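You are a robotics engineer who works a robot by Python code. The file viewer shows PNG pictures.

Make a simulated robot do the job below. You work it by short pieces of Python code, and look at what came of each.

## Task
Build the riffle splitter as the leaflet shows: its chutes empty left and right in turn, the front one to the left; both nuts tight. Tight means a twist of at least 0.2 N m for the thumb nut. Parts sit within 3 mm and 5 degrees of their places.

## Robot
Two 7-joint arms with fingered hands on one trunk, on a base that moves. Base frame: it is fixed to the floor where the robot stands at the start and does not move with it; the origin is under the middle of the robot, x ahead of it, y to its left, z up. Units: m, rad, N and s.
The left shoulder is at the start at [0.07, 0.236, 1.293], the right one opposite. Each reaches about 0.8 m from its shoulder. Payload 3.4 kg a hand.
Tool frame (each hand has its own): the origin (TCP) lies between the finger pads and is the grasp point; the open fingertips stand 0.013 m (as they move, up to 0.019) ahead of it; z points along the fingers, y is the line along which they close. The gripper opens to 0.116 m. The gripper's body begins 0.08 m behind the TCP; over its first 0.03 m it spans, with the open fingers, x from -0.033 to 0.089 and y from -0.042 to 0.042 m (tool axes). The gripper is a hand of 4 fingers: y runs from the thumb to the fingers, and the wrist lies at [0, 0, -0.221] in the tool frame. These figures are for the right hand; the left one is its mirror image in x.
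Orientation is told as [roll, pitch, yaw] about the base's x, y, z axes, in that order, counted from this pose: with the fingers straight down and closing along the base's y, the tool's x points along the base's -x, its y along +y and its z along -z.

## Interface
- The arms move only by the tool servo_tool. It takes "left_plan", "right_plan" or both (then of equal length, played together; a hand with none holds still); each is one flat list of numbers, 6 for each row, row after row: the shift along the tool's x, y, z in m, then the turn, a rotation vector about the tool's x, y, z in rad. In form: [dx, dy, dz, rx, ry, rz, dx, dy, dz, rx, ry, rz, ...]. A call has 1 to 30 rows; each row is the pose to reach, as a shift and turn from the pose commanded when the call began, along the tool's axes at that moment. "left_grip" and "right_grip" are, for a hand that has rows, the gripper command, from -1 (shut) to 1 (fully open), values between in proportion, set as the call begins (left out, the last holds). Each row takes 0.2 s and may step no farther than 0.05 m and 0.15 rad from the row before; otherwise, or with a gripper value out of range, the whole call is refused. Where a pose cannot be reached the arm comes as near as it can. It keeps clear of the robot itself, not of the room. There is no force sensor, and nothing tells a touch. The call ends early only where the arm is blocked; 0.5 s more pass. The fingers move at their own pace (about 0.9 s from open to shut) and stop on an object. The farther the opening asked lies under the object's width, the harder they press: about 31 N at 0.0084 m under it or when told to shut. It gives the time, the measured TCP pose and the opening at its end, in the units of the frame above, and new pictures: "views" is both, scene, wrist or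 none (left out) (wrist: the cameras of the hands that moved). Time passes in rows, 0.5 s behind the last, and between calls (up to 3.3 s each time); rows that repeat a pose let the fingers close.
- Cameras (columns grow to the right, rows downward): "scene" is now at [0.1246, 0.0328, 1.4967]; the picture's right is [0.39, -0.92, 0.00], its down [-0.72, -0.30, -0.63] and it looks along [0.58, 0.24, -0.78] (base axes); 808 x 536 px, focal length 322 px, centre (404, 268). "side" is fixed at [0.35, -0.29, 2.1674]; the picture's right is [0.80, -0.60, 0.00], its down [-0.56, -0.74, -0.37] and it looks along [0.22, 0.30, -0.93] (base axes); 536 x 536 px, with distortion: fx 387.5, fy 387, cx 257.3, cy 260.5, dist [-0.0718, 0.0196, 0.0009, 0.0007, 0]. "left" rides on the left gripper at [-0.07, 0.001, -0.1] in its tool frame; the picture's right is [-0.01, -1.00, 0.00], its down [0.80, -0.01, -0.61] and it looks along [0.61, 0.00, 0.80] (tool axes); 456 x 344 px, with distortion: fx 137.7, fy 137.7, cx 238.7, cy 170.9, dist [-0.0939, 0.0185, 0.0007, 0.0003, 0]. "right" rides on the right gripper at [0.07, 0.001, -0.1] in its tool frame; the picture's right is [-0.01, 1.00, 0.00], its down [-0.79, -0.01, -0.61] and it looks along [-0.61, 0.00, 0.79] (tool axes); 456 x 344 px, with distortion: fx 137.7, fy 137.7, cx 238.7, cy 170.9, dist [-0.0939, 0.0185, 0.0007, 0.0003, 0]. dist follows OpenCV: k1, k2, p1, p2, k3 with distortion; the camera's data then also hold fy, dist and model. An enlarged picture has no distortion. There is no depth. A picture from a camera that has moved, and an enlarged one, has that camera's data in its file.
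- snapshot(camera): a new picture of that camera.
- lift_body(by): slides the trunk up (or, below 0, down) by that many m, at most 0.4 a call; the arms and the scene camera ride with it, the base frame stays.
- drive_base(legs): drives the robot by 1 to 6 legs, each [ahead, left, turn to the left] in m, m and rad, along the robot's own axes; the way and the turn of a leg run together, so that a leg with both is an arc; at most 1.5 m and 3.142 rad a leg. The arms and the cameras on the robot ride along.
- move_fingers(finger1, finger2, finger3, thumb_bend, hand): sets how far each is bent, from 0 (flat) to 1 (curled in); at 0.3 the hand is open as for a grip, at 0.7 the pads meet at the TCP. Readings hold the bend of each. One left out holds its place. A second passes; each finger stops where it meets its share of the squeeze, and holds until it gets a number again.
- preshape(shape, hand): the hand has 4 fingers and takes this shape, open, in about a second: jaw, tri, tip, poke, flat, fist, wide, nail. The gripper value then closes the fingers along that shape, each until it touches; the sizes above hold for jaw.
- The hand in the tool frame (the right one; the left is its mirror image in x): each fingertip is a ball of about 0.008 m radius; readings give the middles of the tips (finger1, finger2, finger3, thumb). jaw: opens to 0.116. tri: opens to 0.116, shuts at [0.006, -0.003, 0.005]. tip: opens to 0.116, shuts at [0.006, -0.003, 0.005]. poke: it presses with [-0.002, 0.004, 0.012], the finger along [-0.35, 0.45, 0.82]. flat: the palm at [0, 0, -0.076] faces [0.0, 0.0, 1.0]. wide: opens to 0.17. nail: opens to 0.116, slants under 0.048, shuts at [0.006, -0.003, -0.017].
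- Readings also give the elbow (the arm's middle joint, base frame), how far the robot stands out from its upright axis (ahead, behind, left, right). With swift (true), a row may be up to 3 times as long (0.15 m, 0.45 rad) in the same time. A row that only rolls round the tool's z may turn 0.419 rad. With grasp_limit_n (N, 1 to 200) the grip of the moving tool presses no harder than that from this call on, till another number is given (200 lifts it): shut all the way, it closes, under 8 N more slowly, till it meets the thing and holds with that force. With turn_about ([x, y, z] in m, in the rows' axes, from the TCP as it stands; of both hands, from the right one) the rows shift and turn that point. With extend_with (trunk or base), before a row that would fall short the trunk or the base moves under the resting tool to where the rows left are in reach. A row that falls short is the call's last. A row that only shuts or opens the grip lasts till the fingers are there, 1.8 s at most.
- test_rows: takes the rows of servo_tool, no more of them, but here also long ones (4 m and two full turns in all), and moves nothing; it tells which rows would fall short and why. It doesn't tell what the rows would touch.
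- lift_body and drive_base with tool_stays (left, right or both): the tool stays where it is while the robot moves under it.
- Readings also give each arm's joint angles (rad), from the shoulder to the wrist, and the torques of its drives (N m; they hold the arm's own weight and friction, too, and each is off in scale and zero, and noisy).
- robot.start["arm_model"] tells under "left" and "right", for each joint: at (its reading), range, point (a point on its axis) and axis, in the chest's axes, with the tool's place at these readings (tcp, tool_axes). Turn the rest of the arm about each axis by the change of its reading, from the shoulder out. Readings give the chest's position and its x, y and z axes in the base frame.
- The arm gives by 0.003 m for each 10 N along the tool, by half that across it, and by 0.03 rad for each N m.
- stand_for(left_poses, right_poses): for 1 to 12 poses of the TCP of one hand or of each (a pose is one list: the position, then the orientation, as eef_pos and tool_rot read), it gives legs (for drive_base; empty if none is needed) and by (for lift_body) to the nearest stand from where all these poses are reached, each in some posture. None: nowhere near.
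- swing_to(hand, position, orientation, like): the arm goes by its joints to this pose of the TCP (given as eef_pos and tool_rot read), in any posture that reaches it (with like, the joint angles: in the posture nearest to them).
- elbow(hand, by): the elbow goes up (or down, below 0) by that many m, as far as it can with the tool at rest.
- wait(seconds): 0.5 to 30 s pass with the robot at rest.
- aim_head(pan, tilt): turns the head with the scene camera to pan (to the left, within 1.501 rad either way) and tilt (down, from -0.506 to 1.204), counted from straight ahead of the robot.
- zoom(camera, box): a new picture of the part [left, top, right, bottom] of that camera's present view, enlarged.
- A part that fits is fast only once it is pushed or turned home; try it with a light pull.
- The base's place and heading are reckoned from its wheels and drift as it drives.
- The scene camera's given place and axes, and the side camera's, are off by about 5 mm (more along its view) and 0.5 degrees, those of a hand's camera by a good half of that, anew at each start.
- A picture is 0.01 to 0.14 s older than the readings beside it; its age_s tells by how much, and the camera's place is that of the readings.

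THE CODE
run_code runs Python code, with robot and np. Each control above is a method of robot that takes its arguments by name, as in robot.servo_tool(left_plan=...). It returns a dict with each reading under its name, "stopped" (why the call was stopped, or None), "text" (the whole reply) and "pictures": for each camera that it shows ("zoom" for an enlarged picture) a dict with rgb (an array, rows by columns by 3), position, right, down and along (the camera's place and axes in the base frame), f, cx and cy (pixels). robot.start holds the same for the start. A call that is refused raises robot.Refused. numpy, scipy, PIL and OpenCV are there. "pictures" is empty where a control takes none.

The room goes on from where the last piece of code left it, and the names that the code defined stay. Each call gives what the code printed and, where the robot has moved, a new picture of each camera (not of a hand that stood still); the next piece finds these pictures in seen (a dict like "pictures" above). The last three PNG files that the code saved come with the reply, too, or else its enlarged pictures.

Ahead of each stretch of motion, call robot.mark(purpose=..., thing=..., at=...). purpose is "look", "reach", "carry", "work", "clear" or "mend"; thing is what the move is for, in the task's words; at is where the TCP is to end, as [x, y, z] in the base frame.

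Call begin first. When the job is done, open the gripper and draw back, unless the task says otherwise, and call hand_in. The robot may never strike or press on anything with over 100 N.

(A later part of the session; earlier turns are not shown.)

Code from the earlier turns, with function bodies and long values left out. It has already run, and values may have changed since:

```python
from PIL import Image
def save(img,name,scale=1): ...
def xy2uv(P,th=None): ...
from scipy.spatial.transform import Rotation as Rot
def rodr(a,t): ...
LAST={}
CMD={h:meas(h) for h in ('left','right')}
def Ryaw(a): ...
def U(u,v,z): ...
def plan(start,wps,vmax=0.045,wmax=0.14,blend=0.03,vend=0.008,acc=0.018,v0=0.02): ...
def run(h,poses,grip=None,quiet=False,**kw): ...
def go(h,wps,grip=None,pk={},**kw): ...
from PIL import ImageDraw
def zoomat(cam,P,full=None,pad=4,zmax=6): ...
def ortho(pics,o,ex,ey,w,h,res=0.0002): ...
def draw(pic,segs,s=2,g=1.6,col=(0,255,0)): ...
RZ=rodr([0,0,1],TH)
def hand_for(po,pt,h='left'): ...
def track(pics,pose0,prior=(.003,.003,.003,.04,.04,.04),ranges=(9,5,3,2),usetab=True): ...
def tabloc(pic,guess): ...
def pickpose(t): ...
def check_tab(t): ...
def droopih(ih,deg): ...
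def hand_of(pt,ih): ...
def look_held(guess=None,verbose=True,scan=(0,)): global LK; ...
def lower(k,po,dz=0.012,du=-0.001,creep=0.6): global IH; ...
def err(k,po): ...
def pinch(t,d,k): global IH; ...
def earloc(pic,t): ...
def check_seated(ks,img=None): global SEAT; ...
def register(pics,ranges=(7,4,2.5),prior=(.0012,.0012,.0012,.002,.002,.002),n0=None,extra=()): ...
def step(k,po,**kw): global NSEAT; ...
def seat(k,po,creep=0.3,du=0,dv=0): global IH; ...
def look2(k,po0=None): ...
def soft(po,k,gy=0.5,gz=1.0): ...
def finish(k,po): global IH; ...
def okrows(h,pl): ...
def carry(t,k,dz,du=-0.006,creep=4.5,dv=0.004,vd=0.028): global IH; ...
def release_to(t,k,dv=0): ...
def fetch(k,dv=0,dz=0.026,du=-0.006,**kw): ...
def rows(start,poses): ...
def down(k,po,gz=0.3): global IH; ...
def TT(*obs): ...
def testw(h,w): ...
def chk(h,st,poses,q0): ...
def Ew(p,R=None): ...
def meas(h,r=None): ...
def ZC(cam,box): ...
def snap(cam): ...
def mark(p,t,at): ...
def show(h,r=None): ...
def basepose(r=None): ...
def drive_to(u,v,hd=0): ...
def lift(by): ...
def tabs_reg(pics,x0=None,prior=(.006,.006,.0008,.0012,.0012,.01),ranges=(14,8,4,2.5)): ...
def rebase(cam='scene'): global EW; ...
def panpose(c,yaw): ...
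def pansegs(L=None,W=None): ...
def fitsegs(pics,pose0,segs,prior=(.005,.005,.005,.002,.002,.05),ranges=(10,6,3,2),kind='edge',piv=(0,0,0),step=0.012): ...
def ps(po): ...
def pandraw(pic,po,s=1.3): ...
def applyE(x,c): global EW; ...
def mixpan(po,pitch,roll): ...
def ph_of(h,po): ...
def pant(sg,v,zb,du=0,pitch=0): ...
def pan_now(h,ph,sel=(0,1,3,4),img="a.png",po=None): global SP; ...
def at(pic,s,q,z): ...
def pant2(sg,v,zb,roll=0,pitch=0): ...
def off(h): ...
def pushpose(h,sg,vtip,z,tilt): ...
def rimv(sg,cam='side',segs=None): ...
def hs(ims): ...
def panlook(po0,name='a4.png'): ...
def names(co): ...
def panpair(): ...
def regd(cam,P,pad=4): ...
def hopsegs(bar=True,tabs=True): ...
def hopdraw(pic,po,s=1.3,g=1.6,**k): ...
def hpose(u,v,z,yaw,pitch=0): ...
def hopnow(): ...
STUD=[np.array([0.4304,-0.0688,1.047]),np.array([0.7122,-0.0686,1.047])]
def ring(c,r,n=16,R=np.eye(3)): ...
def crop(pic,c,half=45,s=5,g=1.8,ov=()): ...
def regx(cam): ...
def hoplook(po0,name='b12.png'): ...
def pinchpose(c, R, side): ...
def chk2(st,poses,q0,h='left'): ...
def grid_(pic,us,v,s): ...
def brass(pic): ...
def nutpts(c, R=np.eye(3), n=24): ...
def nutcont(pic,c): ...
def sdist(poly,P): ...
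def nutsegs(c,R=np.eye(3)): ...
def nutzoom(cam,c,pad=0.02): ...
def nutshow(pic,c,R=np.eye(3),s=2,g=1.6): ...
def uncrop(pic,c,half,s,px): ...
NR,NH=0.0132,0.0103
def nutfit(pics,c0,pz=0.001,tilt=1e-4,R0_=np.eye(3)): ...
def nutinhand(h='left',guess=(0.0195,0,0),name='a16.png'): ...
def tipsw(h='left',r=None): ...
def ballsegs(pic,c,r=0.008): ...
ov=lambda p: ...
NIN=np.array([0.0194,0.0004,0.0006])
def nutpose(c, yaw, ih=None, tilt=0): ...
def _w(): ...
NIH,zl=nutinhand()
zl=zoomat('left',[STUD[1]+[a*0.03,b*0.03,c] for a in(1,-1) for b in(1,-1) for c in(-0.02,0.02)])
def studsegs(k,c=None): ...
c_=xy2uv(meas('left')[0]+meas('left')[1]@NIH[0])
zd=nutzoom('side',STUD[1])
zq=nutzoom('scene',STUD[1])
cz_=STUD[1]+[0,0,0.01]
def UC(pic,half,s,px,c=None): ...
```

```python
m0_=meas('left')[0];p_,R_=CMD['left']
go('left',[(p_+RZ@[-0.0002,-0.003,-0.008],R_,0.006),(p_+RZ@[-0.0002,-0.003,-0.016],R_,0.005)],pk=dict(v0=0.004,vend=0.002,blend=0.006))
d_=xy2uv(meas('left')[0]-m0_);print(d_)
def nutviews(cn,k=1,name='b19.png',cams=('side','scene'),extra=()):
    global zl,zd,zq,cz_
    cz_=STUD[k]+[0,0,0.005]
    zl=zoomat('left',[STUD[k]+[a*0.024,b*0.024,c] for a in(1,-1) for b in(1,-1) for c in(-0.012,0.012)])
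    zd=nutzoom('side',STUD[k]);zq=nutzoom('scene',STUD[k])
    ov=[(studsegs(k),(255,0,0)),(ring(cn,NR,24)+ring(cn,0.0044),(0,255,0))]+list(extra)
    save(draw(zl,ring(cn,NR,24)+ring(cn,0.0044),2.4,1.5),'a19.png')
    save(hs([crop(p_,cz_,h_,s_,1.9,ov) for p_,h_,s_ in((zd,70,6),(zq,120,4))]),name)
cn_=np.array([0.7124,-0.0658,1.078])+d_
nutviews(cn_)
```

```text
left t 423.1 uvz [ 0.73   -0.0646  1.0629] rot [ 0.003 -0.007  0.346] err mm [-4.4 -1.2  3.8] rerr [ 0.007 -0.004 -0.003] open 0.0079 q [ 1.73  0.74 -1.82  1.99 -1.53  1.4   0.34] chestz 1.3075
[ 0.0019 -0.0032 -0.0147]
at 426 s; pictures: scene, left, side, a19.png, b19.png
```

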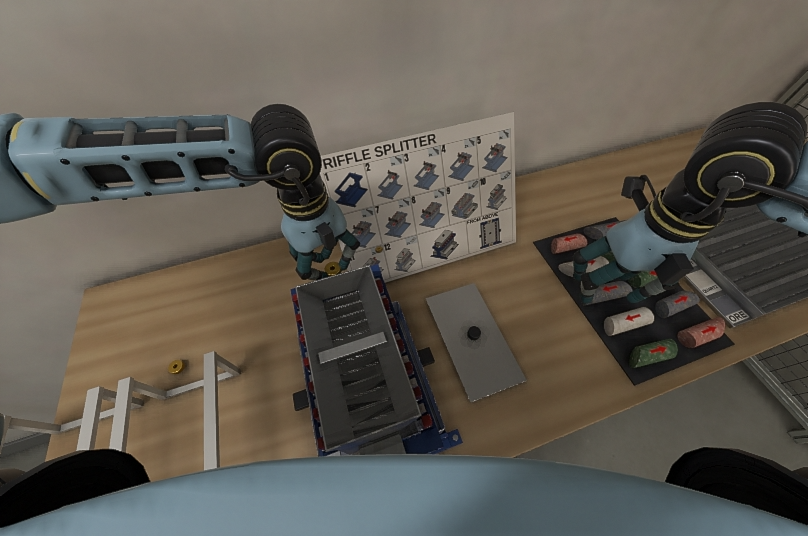

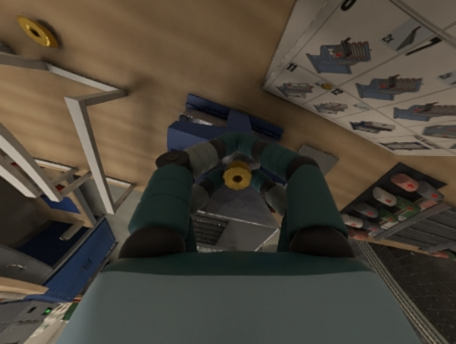

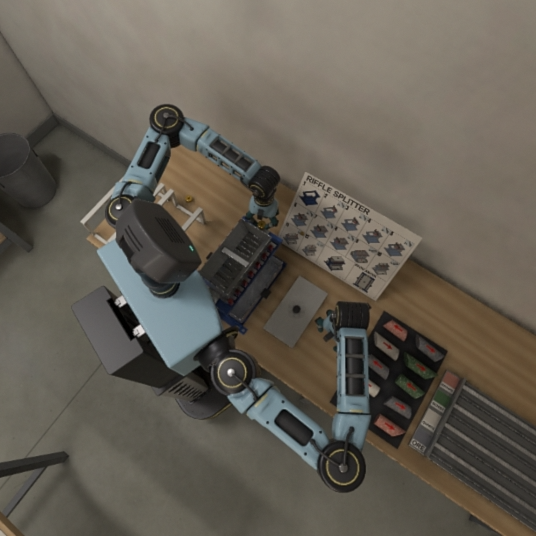

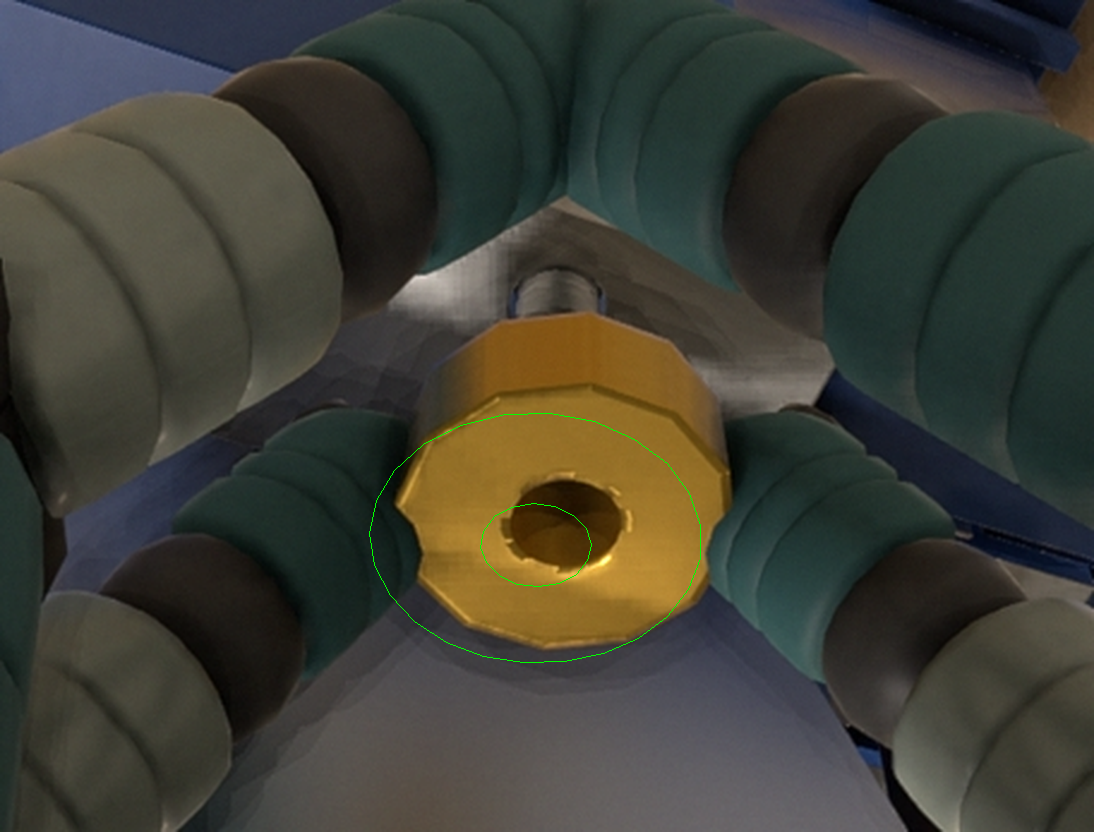

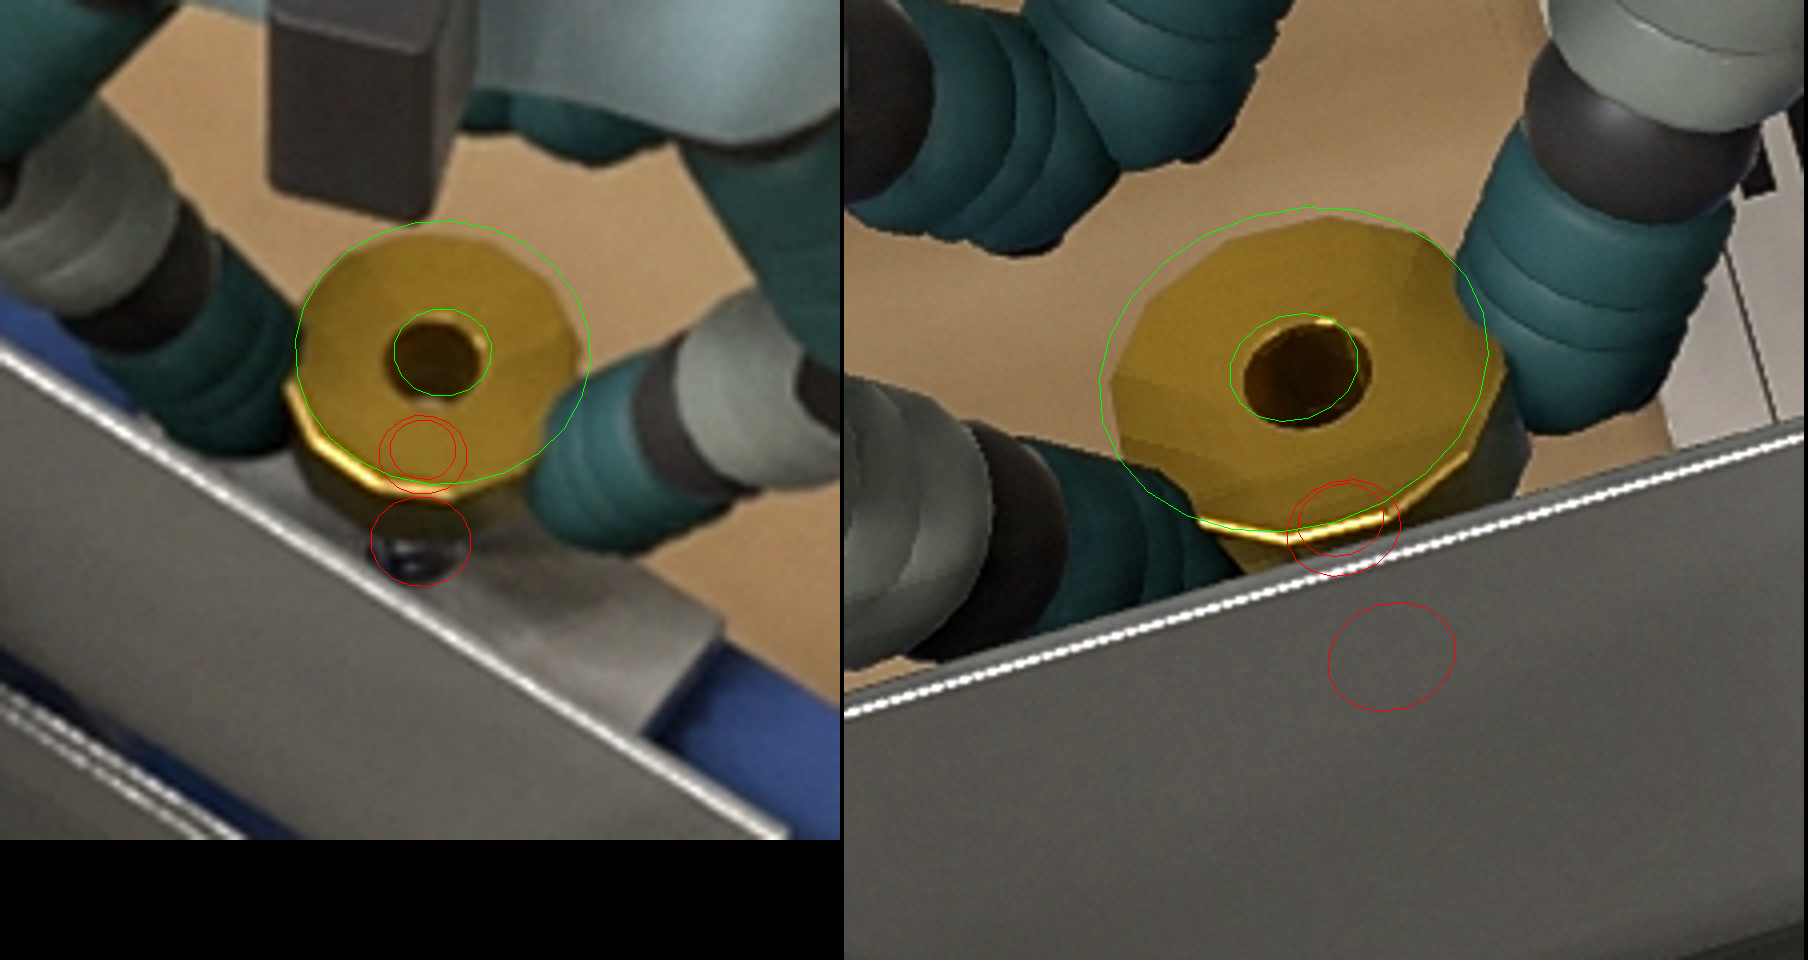

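```python
def nutoff(hd_px,hq_px,hl_px,sl_px,k=1,sd=(0.7120,-0.0678),sq=(0.7124,-0.069)):
    sl=at(zl,2.4,sl_px,1.0285)[:2];rows_=[];rhs=[]
    for f_,s0 in((lambda z:at(*UC(zd,70,6,hd_px),z),sd),(lambda z:at(*UC(zq,120,4,hq_px),z),sq),(lambda z:at(zl,2.4,hl_px,z),sl)):
        a=f_(1.03)[:2]-s0;b=(f_(1.09)[:2]-s0-a)/0.06
        for j in(0,1): r=[0,0,-b[j]];r[j]=1;rows_.append(r);rhs.append(a[j])
    x,*_=np.linalg.lstsq(np.array(rows_),np.array(rhs),rcond=None);print('du,dv mm',(x[:2]*1000).round(2),'top z',round(1.03+x[2],4),'res',((np.array(rows_)@x-rhs)*1000).round(1),'stud in wrist',sl)
    return x
x_=nutoff((435,360),(1308-844,374),(566,522),(557,302))
```

```text
du,dv mm [ 1.5  -0.83] top z 1.0626 res [-0.1  0.1  0.  -0.   0.  -0. ] stud in wrist [ 0.7155 -0.0698]
at 426 s; pictures: none, as the robot has not moved
```

```python
m0_=meas('left')[0];p_,R_=CMD['left']
run('left',[(p_+RZ@[-0.0014,0.0008,-0.001],R_),(p_+RZ@[-0.0014,0.0008,-0.003],R_),(p_+RZ@[-0.0014,0.0008,-0.0045],R_)])
d_=xy2uv(meas('left')[0]-m0_);print(d_,LAST['left_joint torques'])
cn_=np.array([0.7124+0.0015,-0.069-0.0008,1.0626])+d_
nutviews(cn_)
```

```text
left t 429.5 uvz [ 0.7293 -0.0639  1.0573] rot [ 0.003 -0.007  0.346] err mm [-3.7 -1.4  2.7] rerr [ 0.007 -0.004 -0.003] open 0.0079 q [ 1.72  0.74 -1.83  2.   -1.54  1.39  0.34] chestz 1.3075
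[-0.0007  0.0007 -0.0056] [11.08, 0.55, 5.14, -1.25, 0.08, 0.04, 0.03]
at 433 s; pictures: scene, left, side, a19.png, b19.png
```

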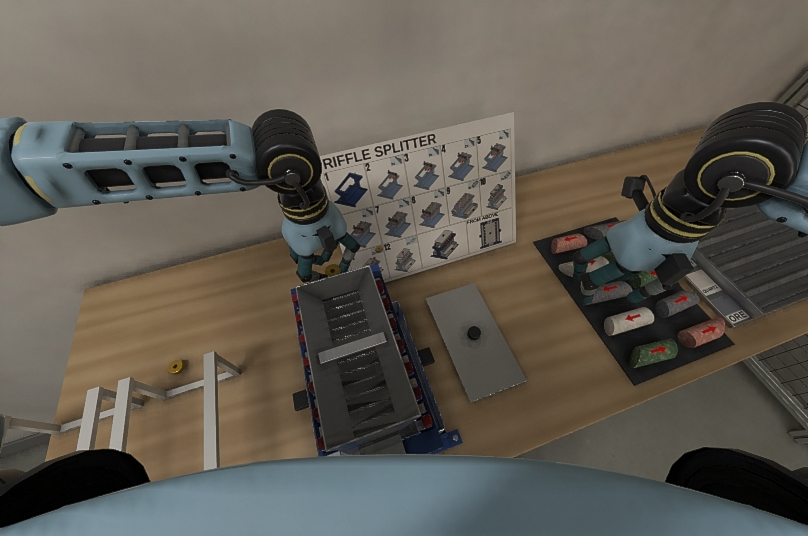

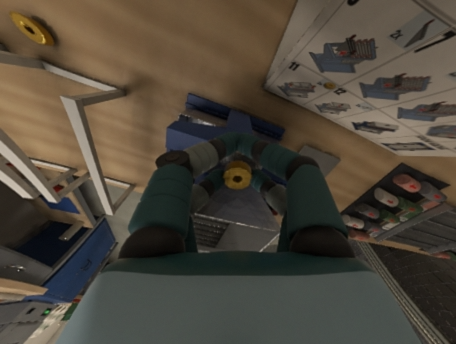

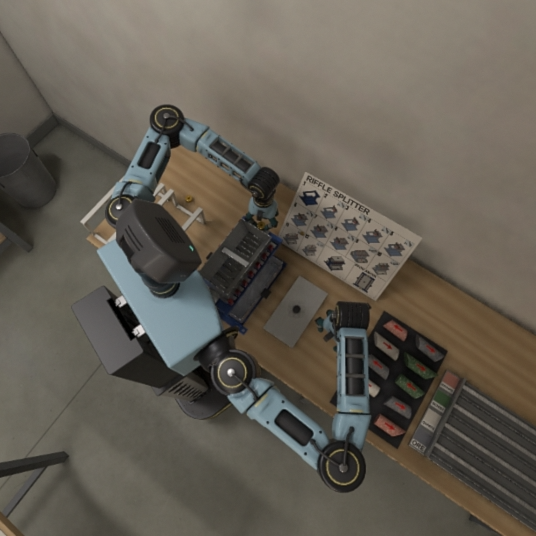

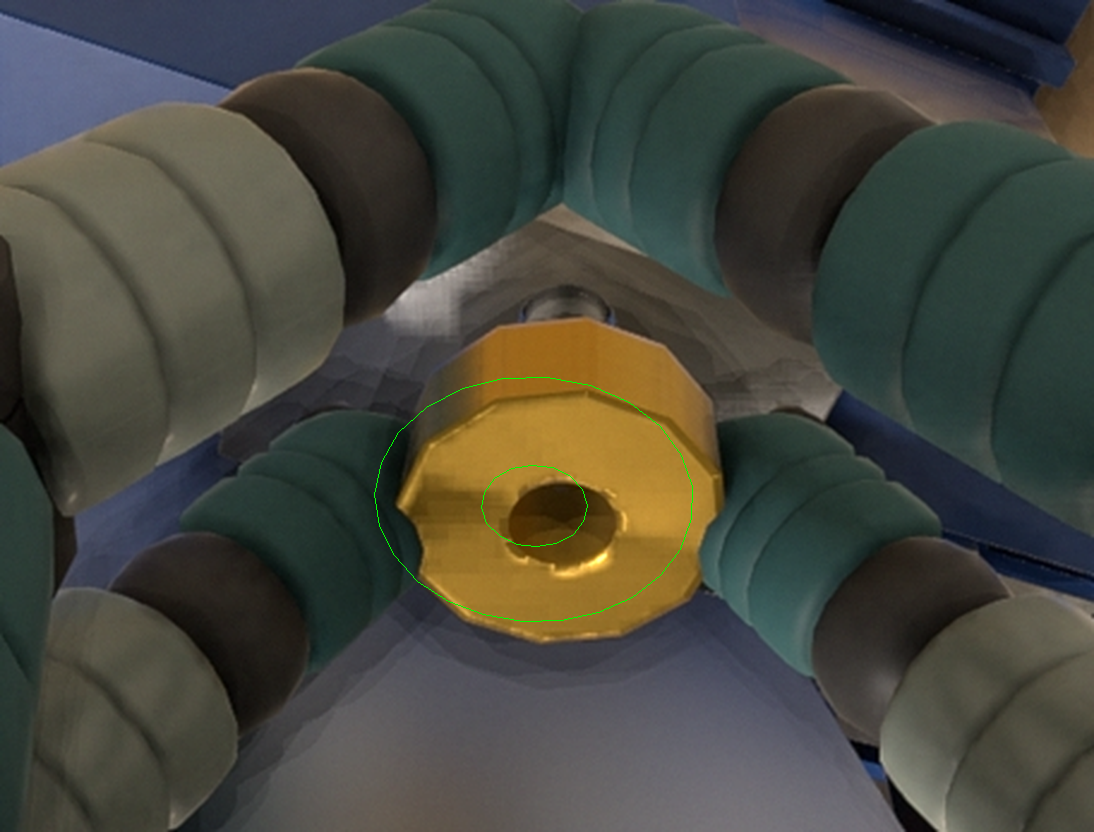

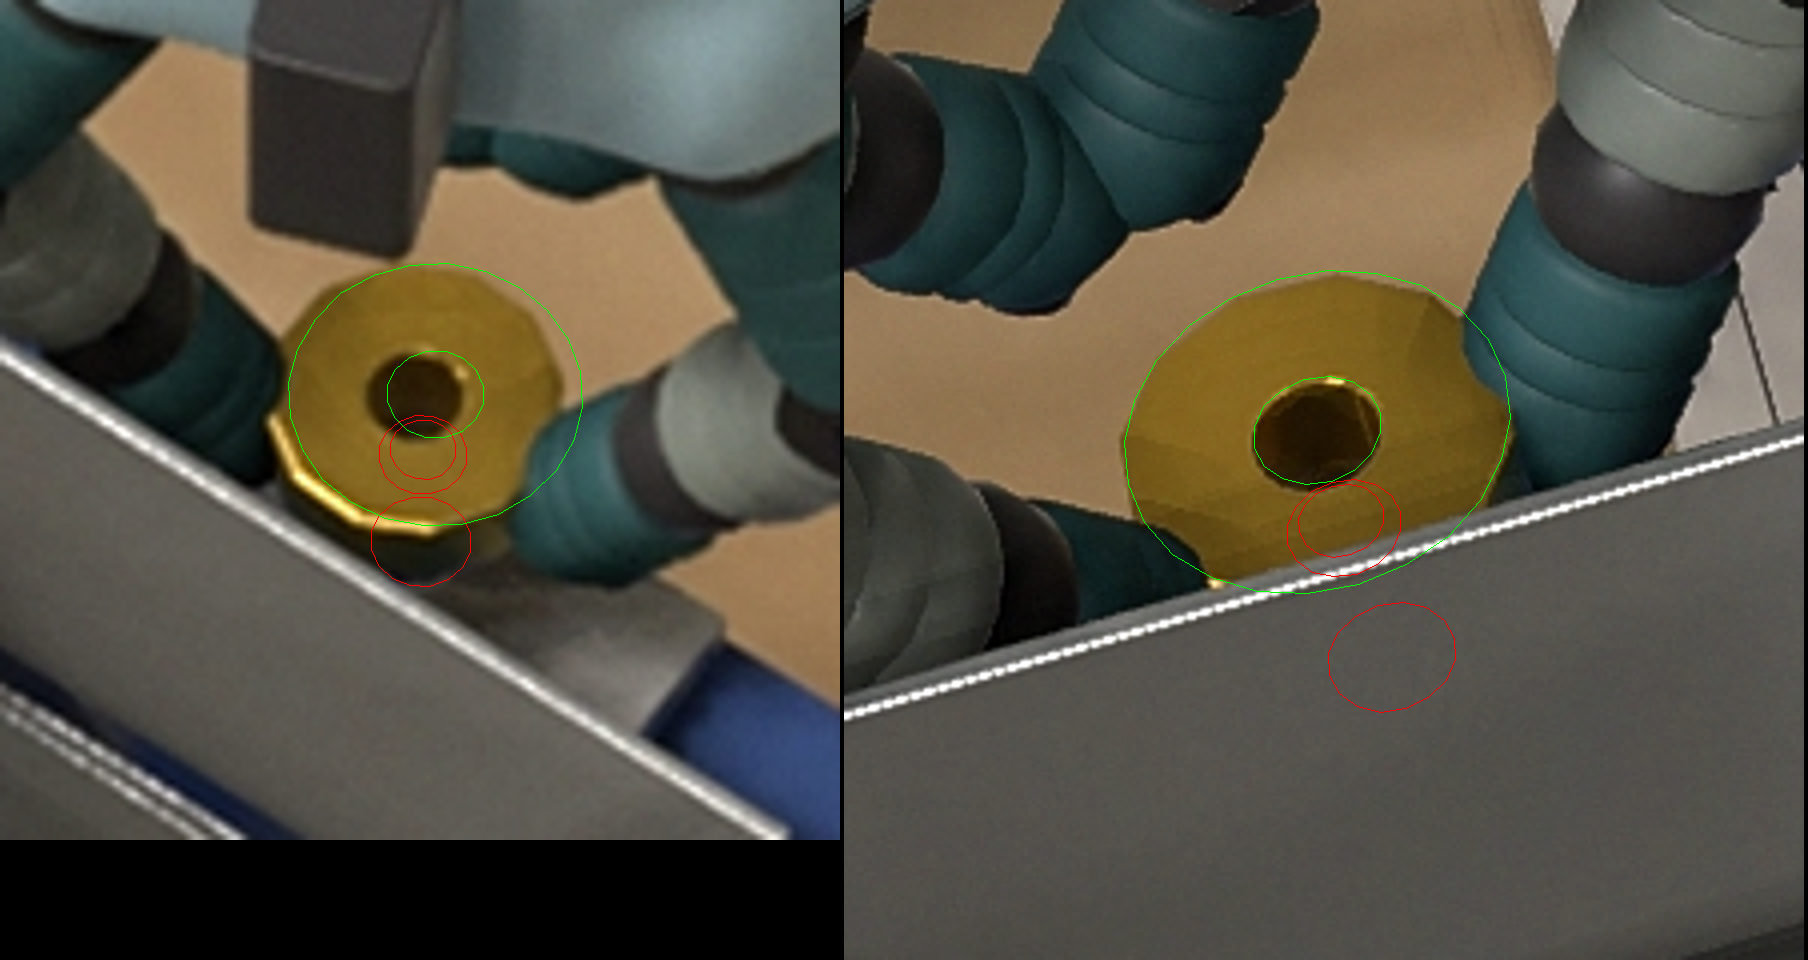

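```python
x_=nutoff((416,395),(1317-844,436),(562,522),(568,320))
assert np.abs(x_[:2]).max()<0.0011
m0_=meas('left')[0];p_,R_=CMD['left'];sh_=RZ@[-x_[0]*0.7,-x_[1]*0.7,0]
mark('work','thumb nut',m0_-[0,0,0.005])
run('left',[(p_+sh_+[0,0,-z],R_) for z in(0.001,0.003,0.005)])
d_=xy2uv(meas('left')[0]-m0_);print(d_,LAST['left_joint torques'],LAST['left_fingertips'])
cn_=np.array([0.7124,-0.069,1.03+x_[2]+d_[2]])
nutviews(cn_)
```

```text
du,dv mm [-0.52 -0.13] top z 1.0582 res [-0.1  0.2  0.  -0.   0.1 -0.1] stud in wrist [ 0.714  -0.0715]
left t 434.8 uvz [ 0.7293 -0.0634  1.0514] rot [ 0.003 -0.007  0.346] err mm [-4.  -1.   1.8] rerr [ 0.007 -0.004 -0.003] open 0.0079 q [ 1.71  0.74 -1.84  2.   -1.55  1.38  0.34] chestz 1.3075
[ 0.0001  0.0005 -0.0059] [10.8, -0.27, 5.19, -0.84, 0.01, -0.01, 0.14] [[-0.0192, 0.0037, 0.0033], [0.0186, 0.0167, 0.0042], [0.0194, -0.0167, 0.0037], [-0.0183, -0.0048, 0.0031]]
at 438 s; pictures: scene, left, side, a19.png, b19.png
```

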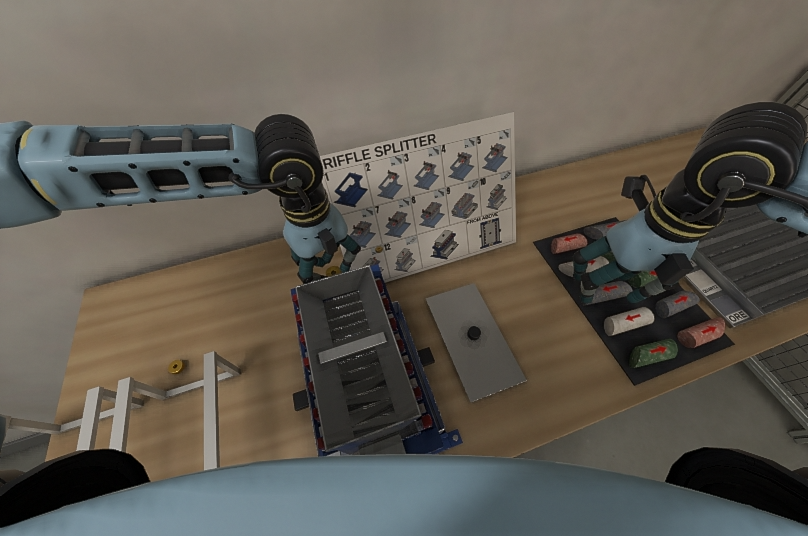

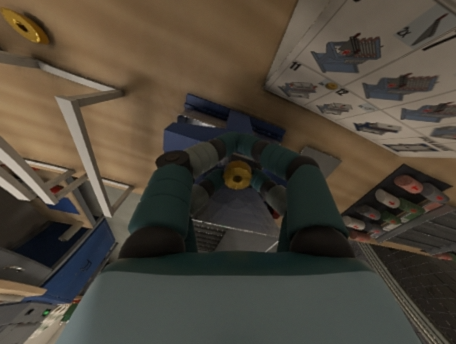

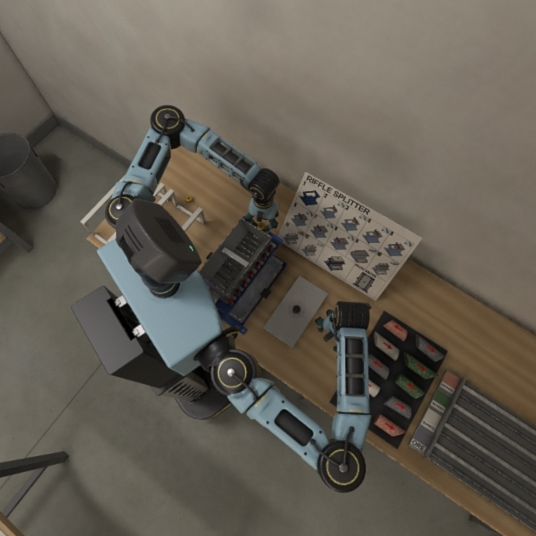

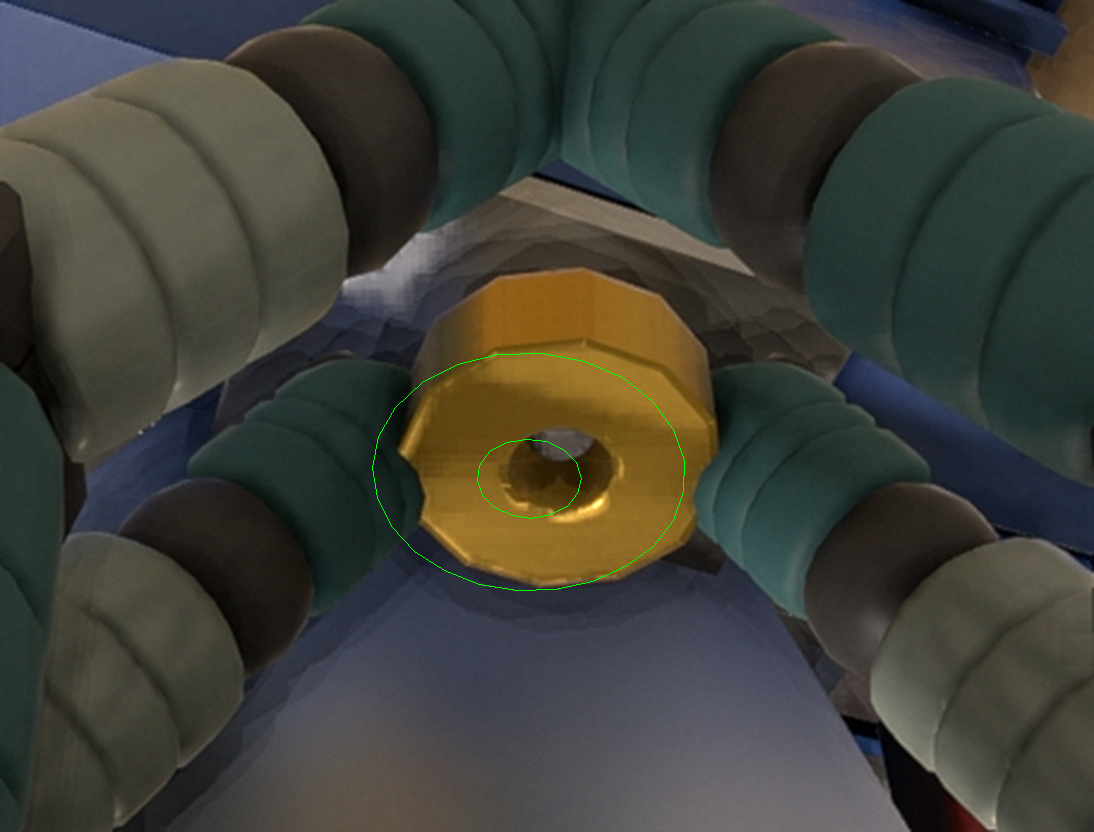

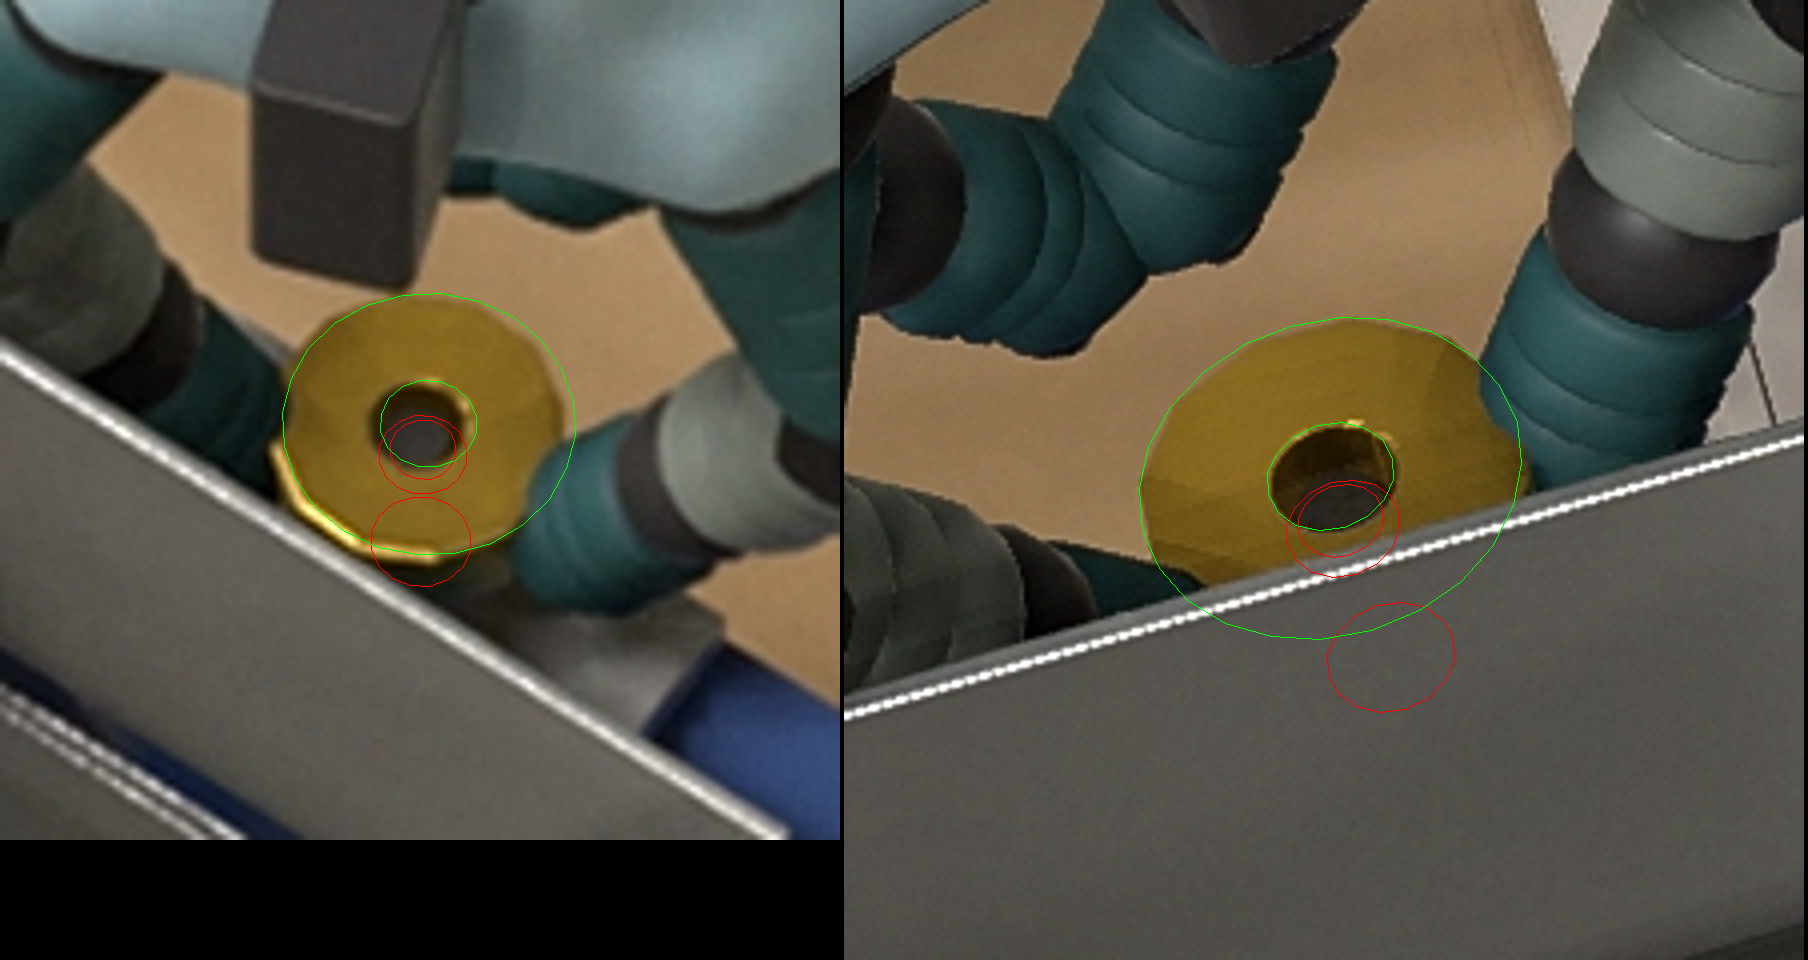

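```python
zq3=zoomat('scene',[STUD[1]+[0,b*0.07,c] for b in(1,-1) for c in(0,0.09)]);zd3=zoomat('side',[STUD[1]+[0,b*0.07,c] for b in(1,-1) for c in(0,0.09)])
def handgrid(pic,x,h='left',s=1.8,g=1.9):
    p,R=meas(h);sg=[]
    for y in np.arange(-0.06,0.0601,0.01): sg.append((xy2uv(p+R@[x,y,-0.08]),xy2uv(p+R@[x,y,0.01])))
    for z in np.arange(-0.08,0.0101,0.01): sg.append((xy2uv(p+R@[x,-0.06,z]),xy2uv(p+R@[x,0.06,z])))
    return sg
def rect(pic,x,h='left',res=0.00015,g=1.9):
    p,R=meas(h);o=xy2uv(p+R@[x,0.075,-0.10]);im=np.clip(ortho([pic],o,xy2uv(-R[:,1]),xy2uv(R[:,2]),0.15,0.12,res)*g,0,255).astype(np.uint8)
    I=Image.fromarray(im);d=ImageDraw.Draw(I)
    for y in range(-70,71,10):
        for z in range(-90,20,10):
            a,b=(0.075-y/1000)/res,(z/1000+0.10)/res;d.ellipse([a-1.5,b-1.5,a+1.5,b+1.5],fill=(255,255,0) if y and z else (255,0,0))
    return np.array(I)
save(rect(zq3,0.0188),'a20.png');save(rect(zd3,0.0188),'b20.png')
```

```text
at 442 s; pictures: a20.png, b20.png
```

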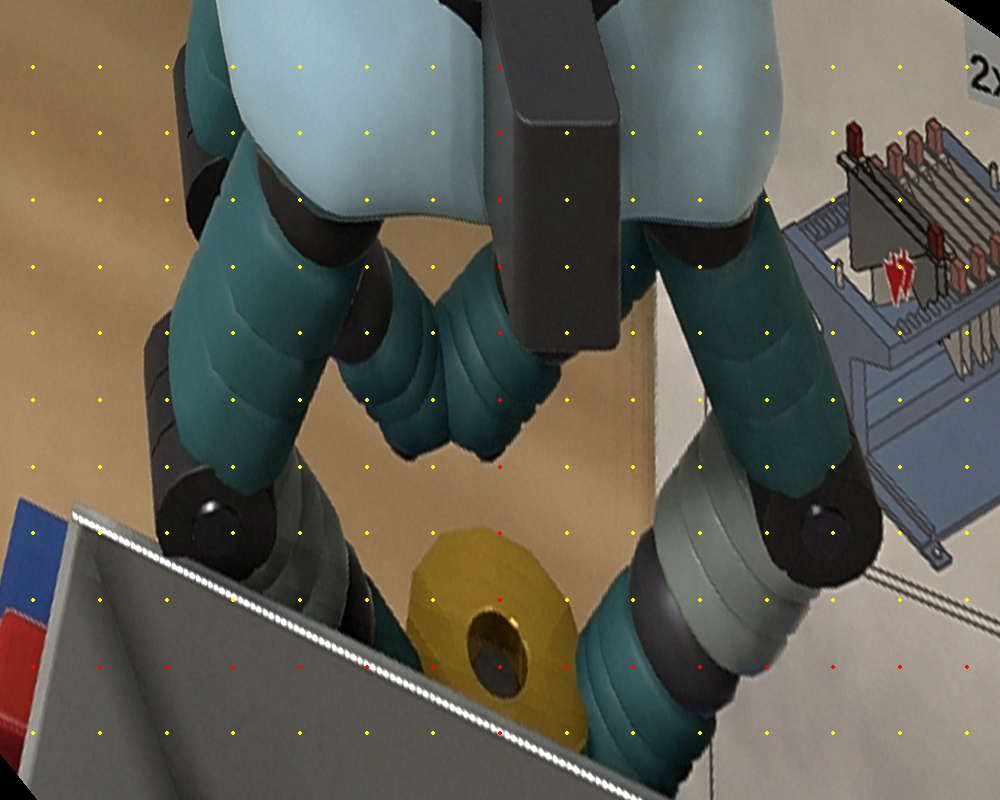

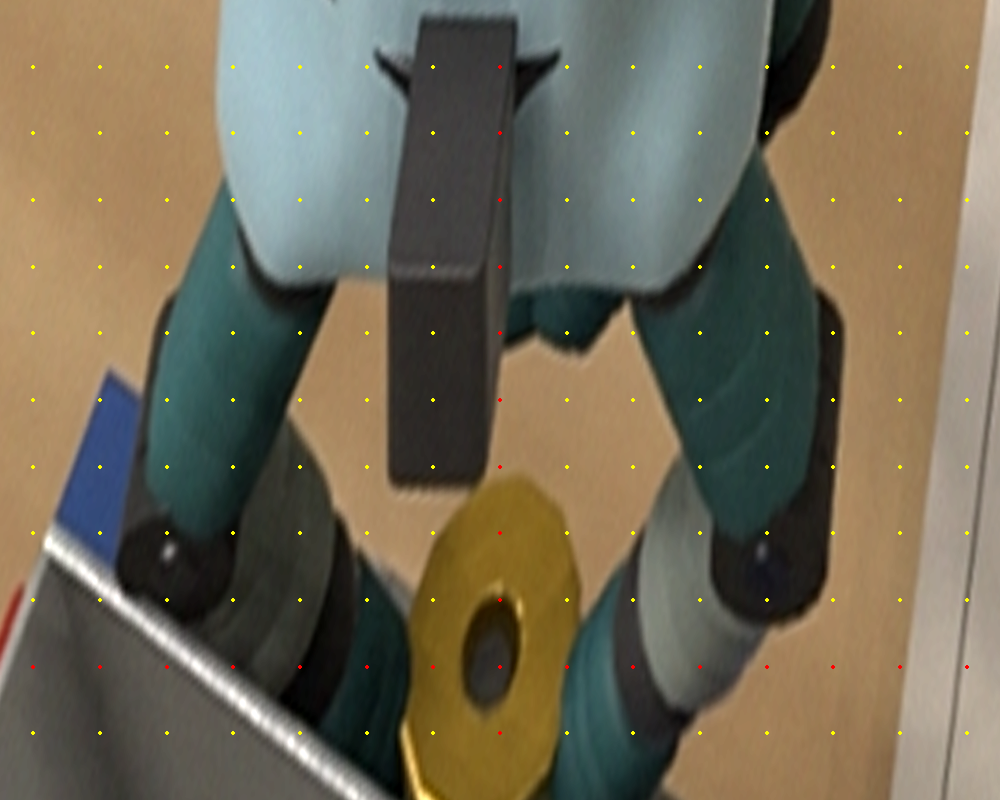

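```python
def turned(pose,deg,dz=0,ih=None):
    p,R=pose;c=p+R@(NIN if ih is None else ih);Q=rodr([0,0,1],np.radians(deg));return (c+Q@(p-c)+[0,0,dz],Q@R)
m0_=meas('left')[0];c0_=CMD['left']
run('left',[turned(c0_,-2,-0.001),turned(c0_,-4,-0.003),turned(c0_,-4,-0.005),turned(c0_,-4,-0.007)])
d_=xy2uv(meas('left')[0]-m0_);print(d_,LAST['left_joint torques'],LAST['left_fingertips'])
cn_=cn_+[0,0,d_[2]];print(cn_)
nutviews(cn_)
```

```text
left t 444.7 uvz [ 0.7293 -0.0646  1.0485] rot [ 0.    -0.004  0.277] err mm [-4.4 -0.8  5.9] rerr [ 0.002 -0.003 -0.003] open 0.0079 q [ 1.7   0.74 -1.84  1.99 -1.56  1.37  0.27] chestz 1.3077
[-0.0001 -0.0011 -0.0029] [8.75, -1.21, 3.71, -0.18, 0.64, -0.09, 0.01] [[-0.0192, 0.0037, 0.0033], [0.0186, 0.0167, 0.0042], [0.0194, -0.0167, 0.0037], [-0.0183, -0.0048, 0.0031]]
[ 0.7124 -0.069   1.0494]
at 448 s; pictures: scene, left, side, a19.png, b19.png
```

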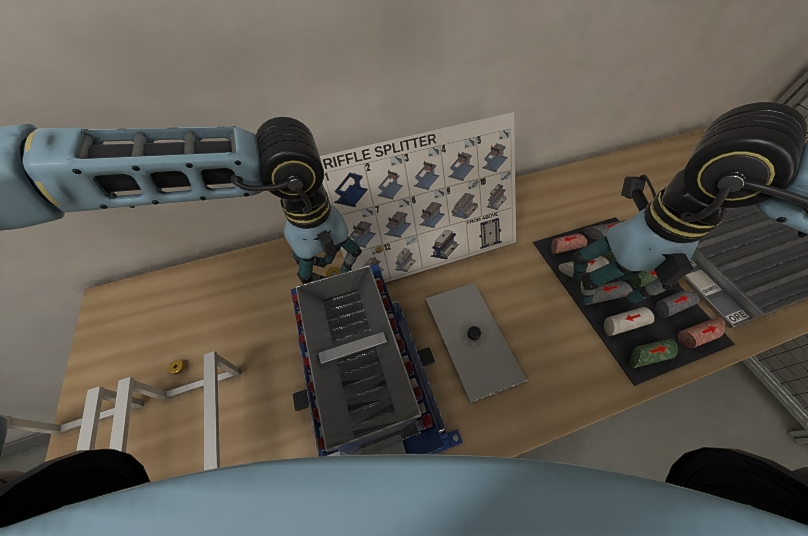

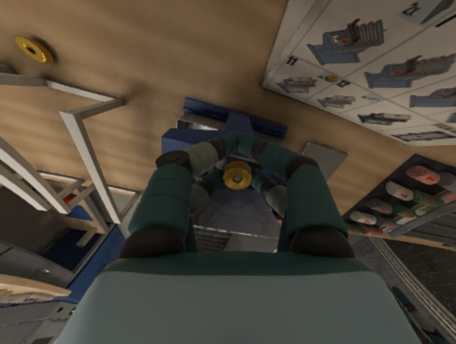

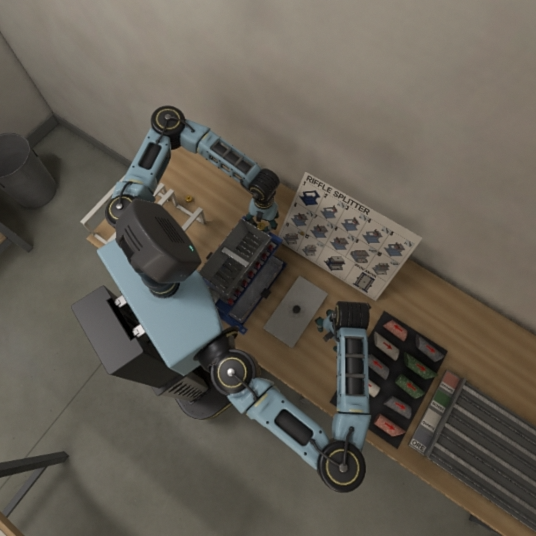

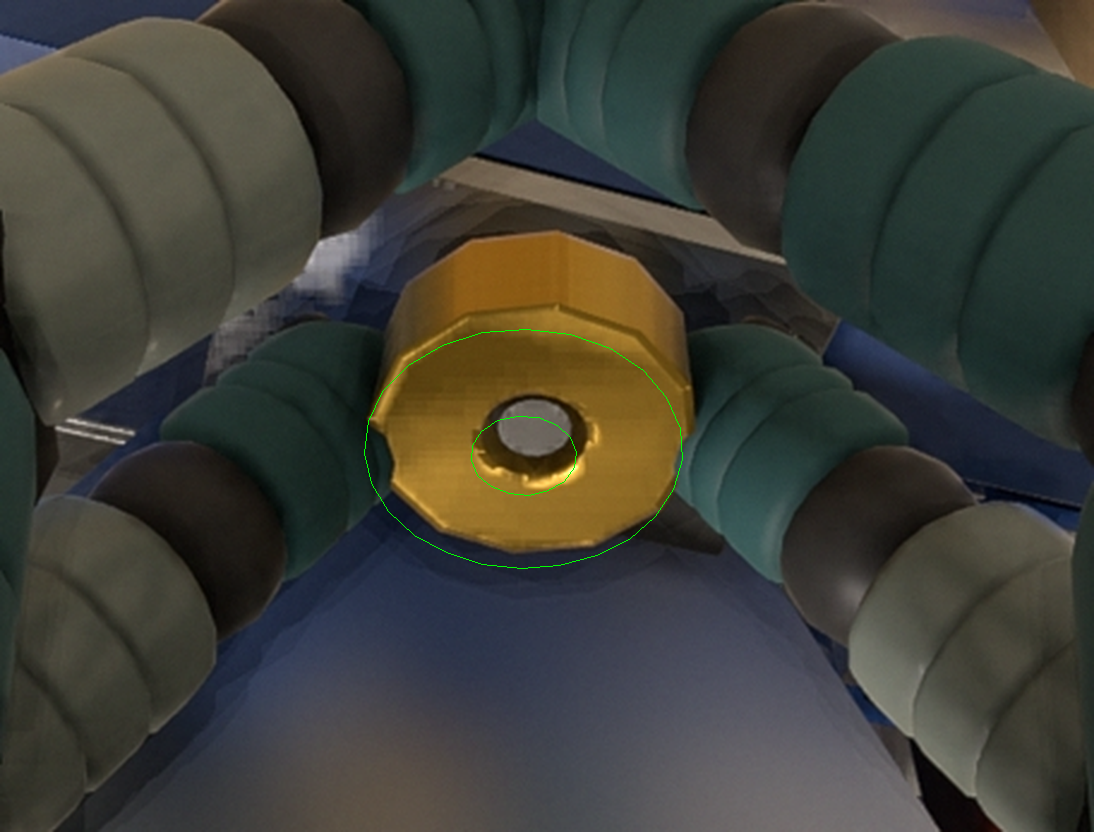

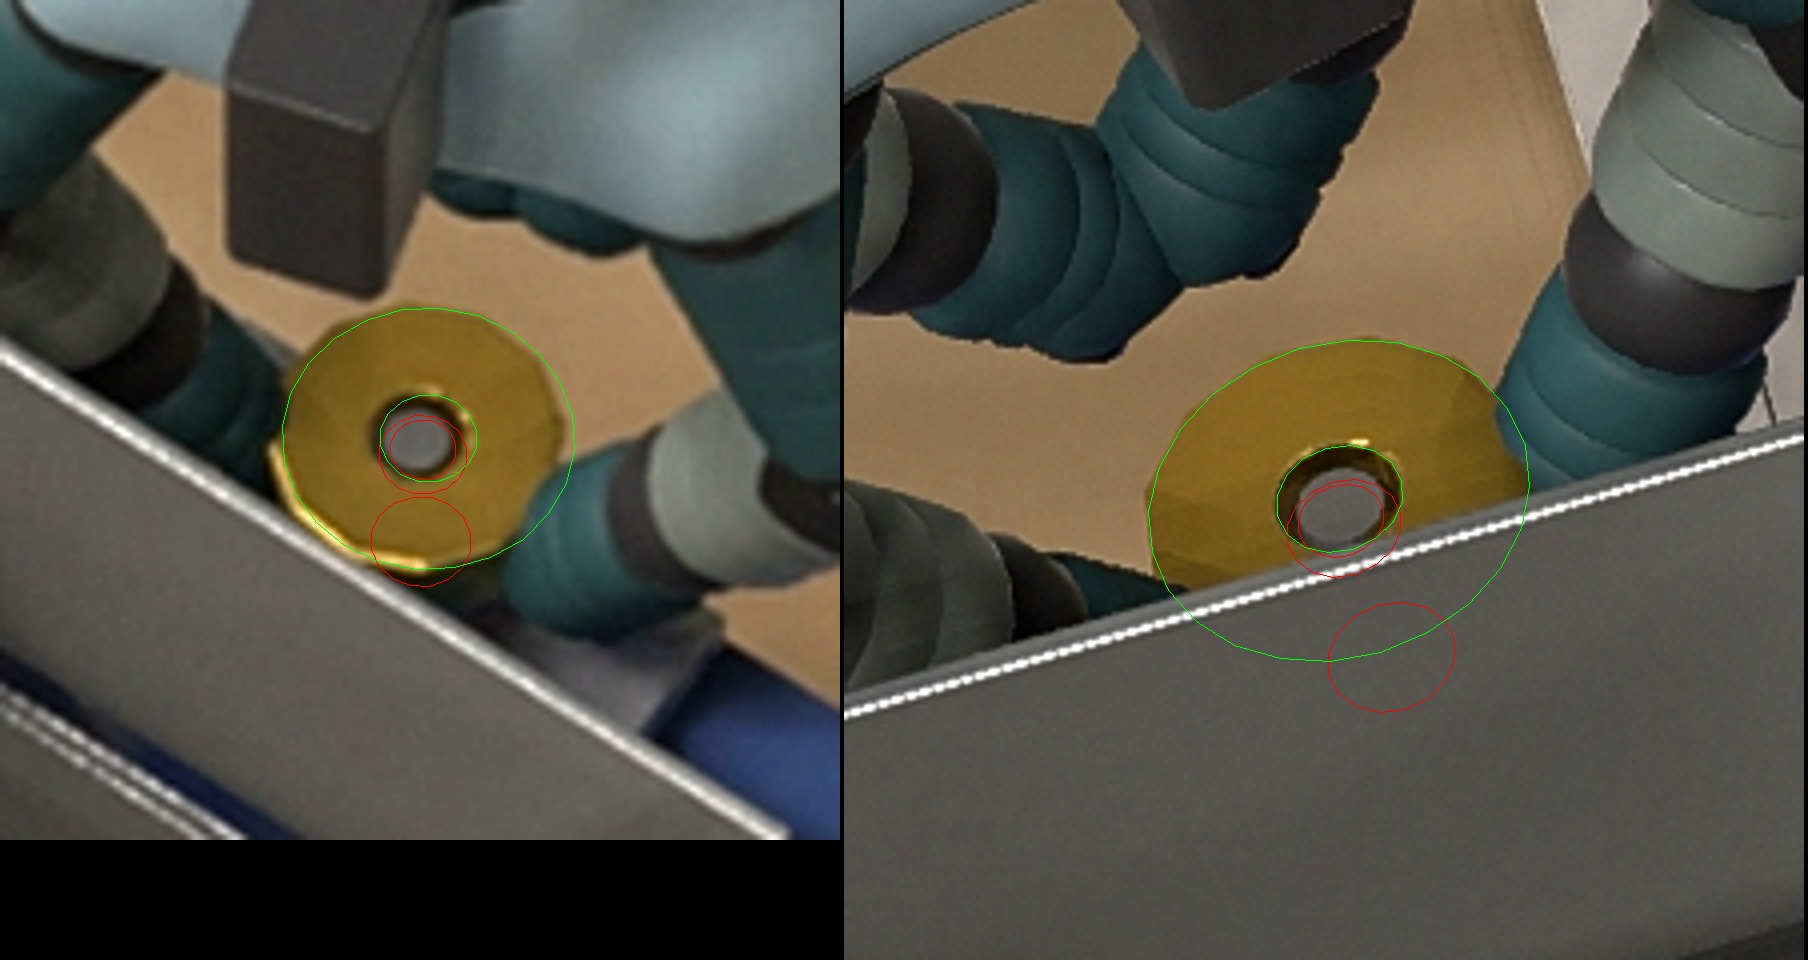

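```python
m0_=meas('left')[0];c0_=CMD['left']
mark('work','thumb nut',turned(meas('left'),-34)[0])
run('left',[turned(c0_,-a,0.001*min(1,a/10)) for a in(4,11,18,25,31,34)])
print(LAST['left_joint torques'],LAST['left_fingertips'],xy2uv(meas('left')[0]+meas('left')[1]@NIN))
nutviews(cn_)
```

```text
left t 450.6 uvz [ 0.7289 -0.075   1.0458] rot [ 0.006  0.003 -0.319] err mm [-4.4  0.1  2.2] rerr [ 0.006  0.003 -0.005] open 0.008 q [ 1.7   0.69 -1.84  1.95 -1.54  1.37 -0.32] chestz 1.3097
[9.83, -1.45, 4.98, -0.49, 0.23, -1.01, 0.05] [[-0.0192, 0.0037, 0.0033], [0.0197, 0.0184, 0.0048], [0.0192, -0.0166, 0.0033], [-0.0183, -0.0048, 0.0031]] [ 0.7106 -0.0685  1.0453]
at 454 s; pictures: scene, left, side, a19.png, b19.png
```

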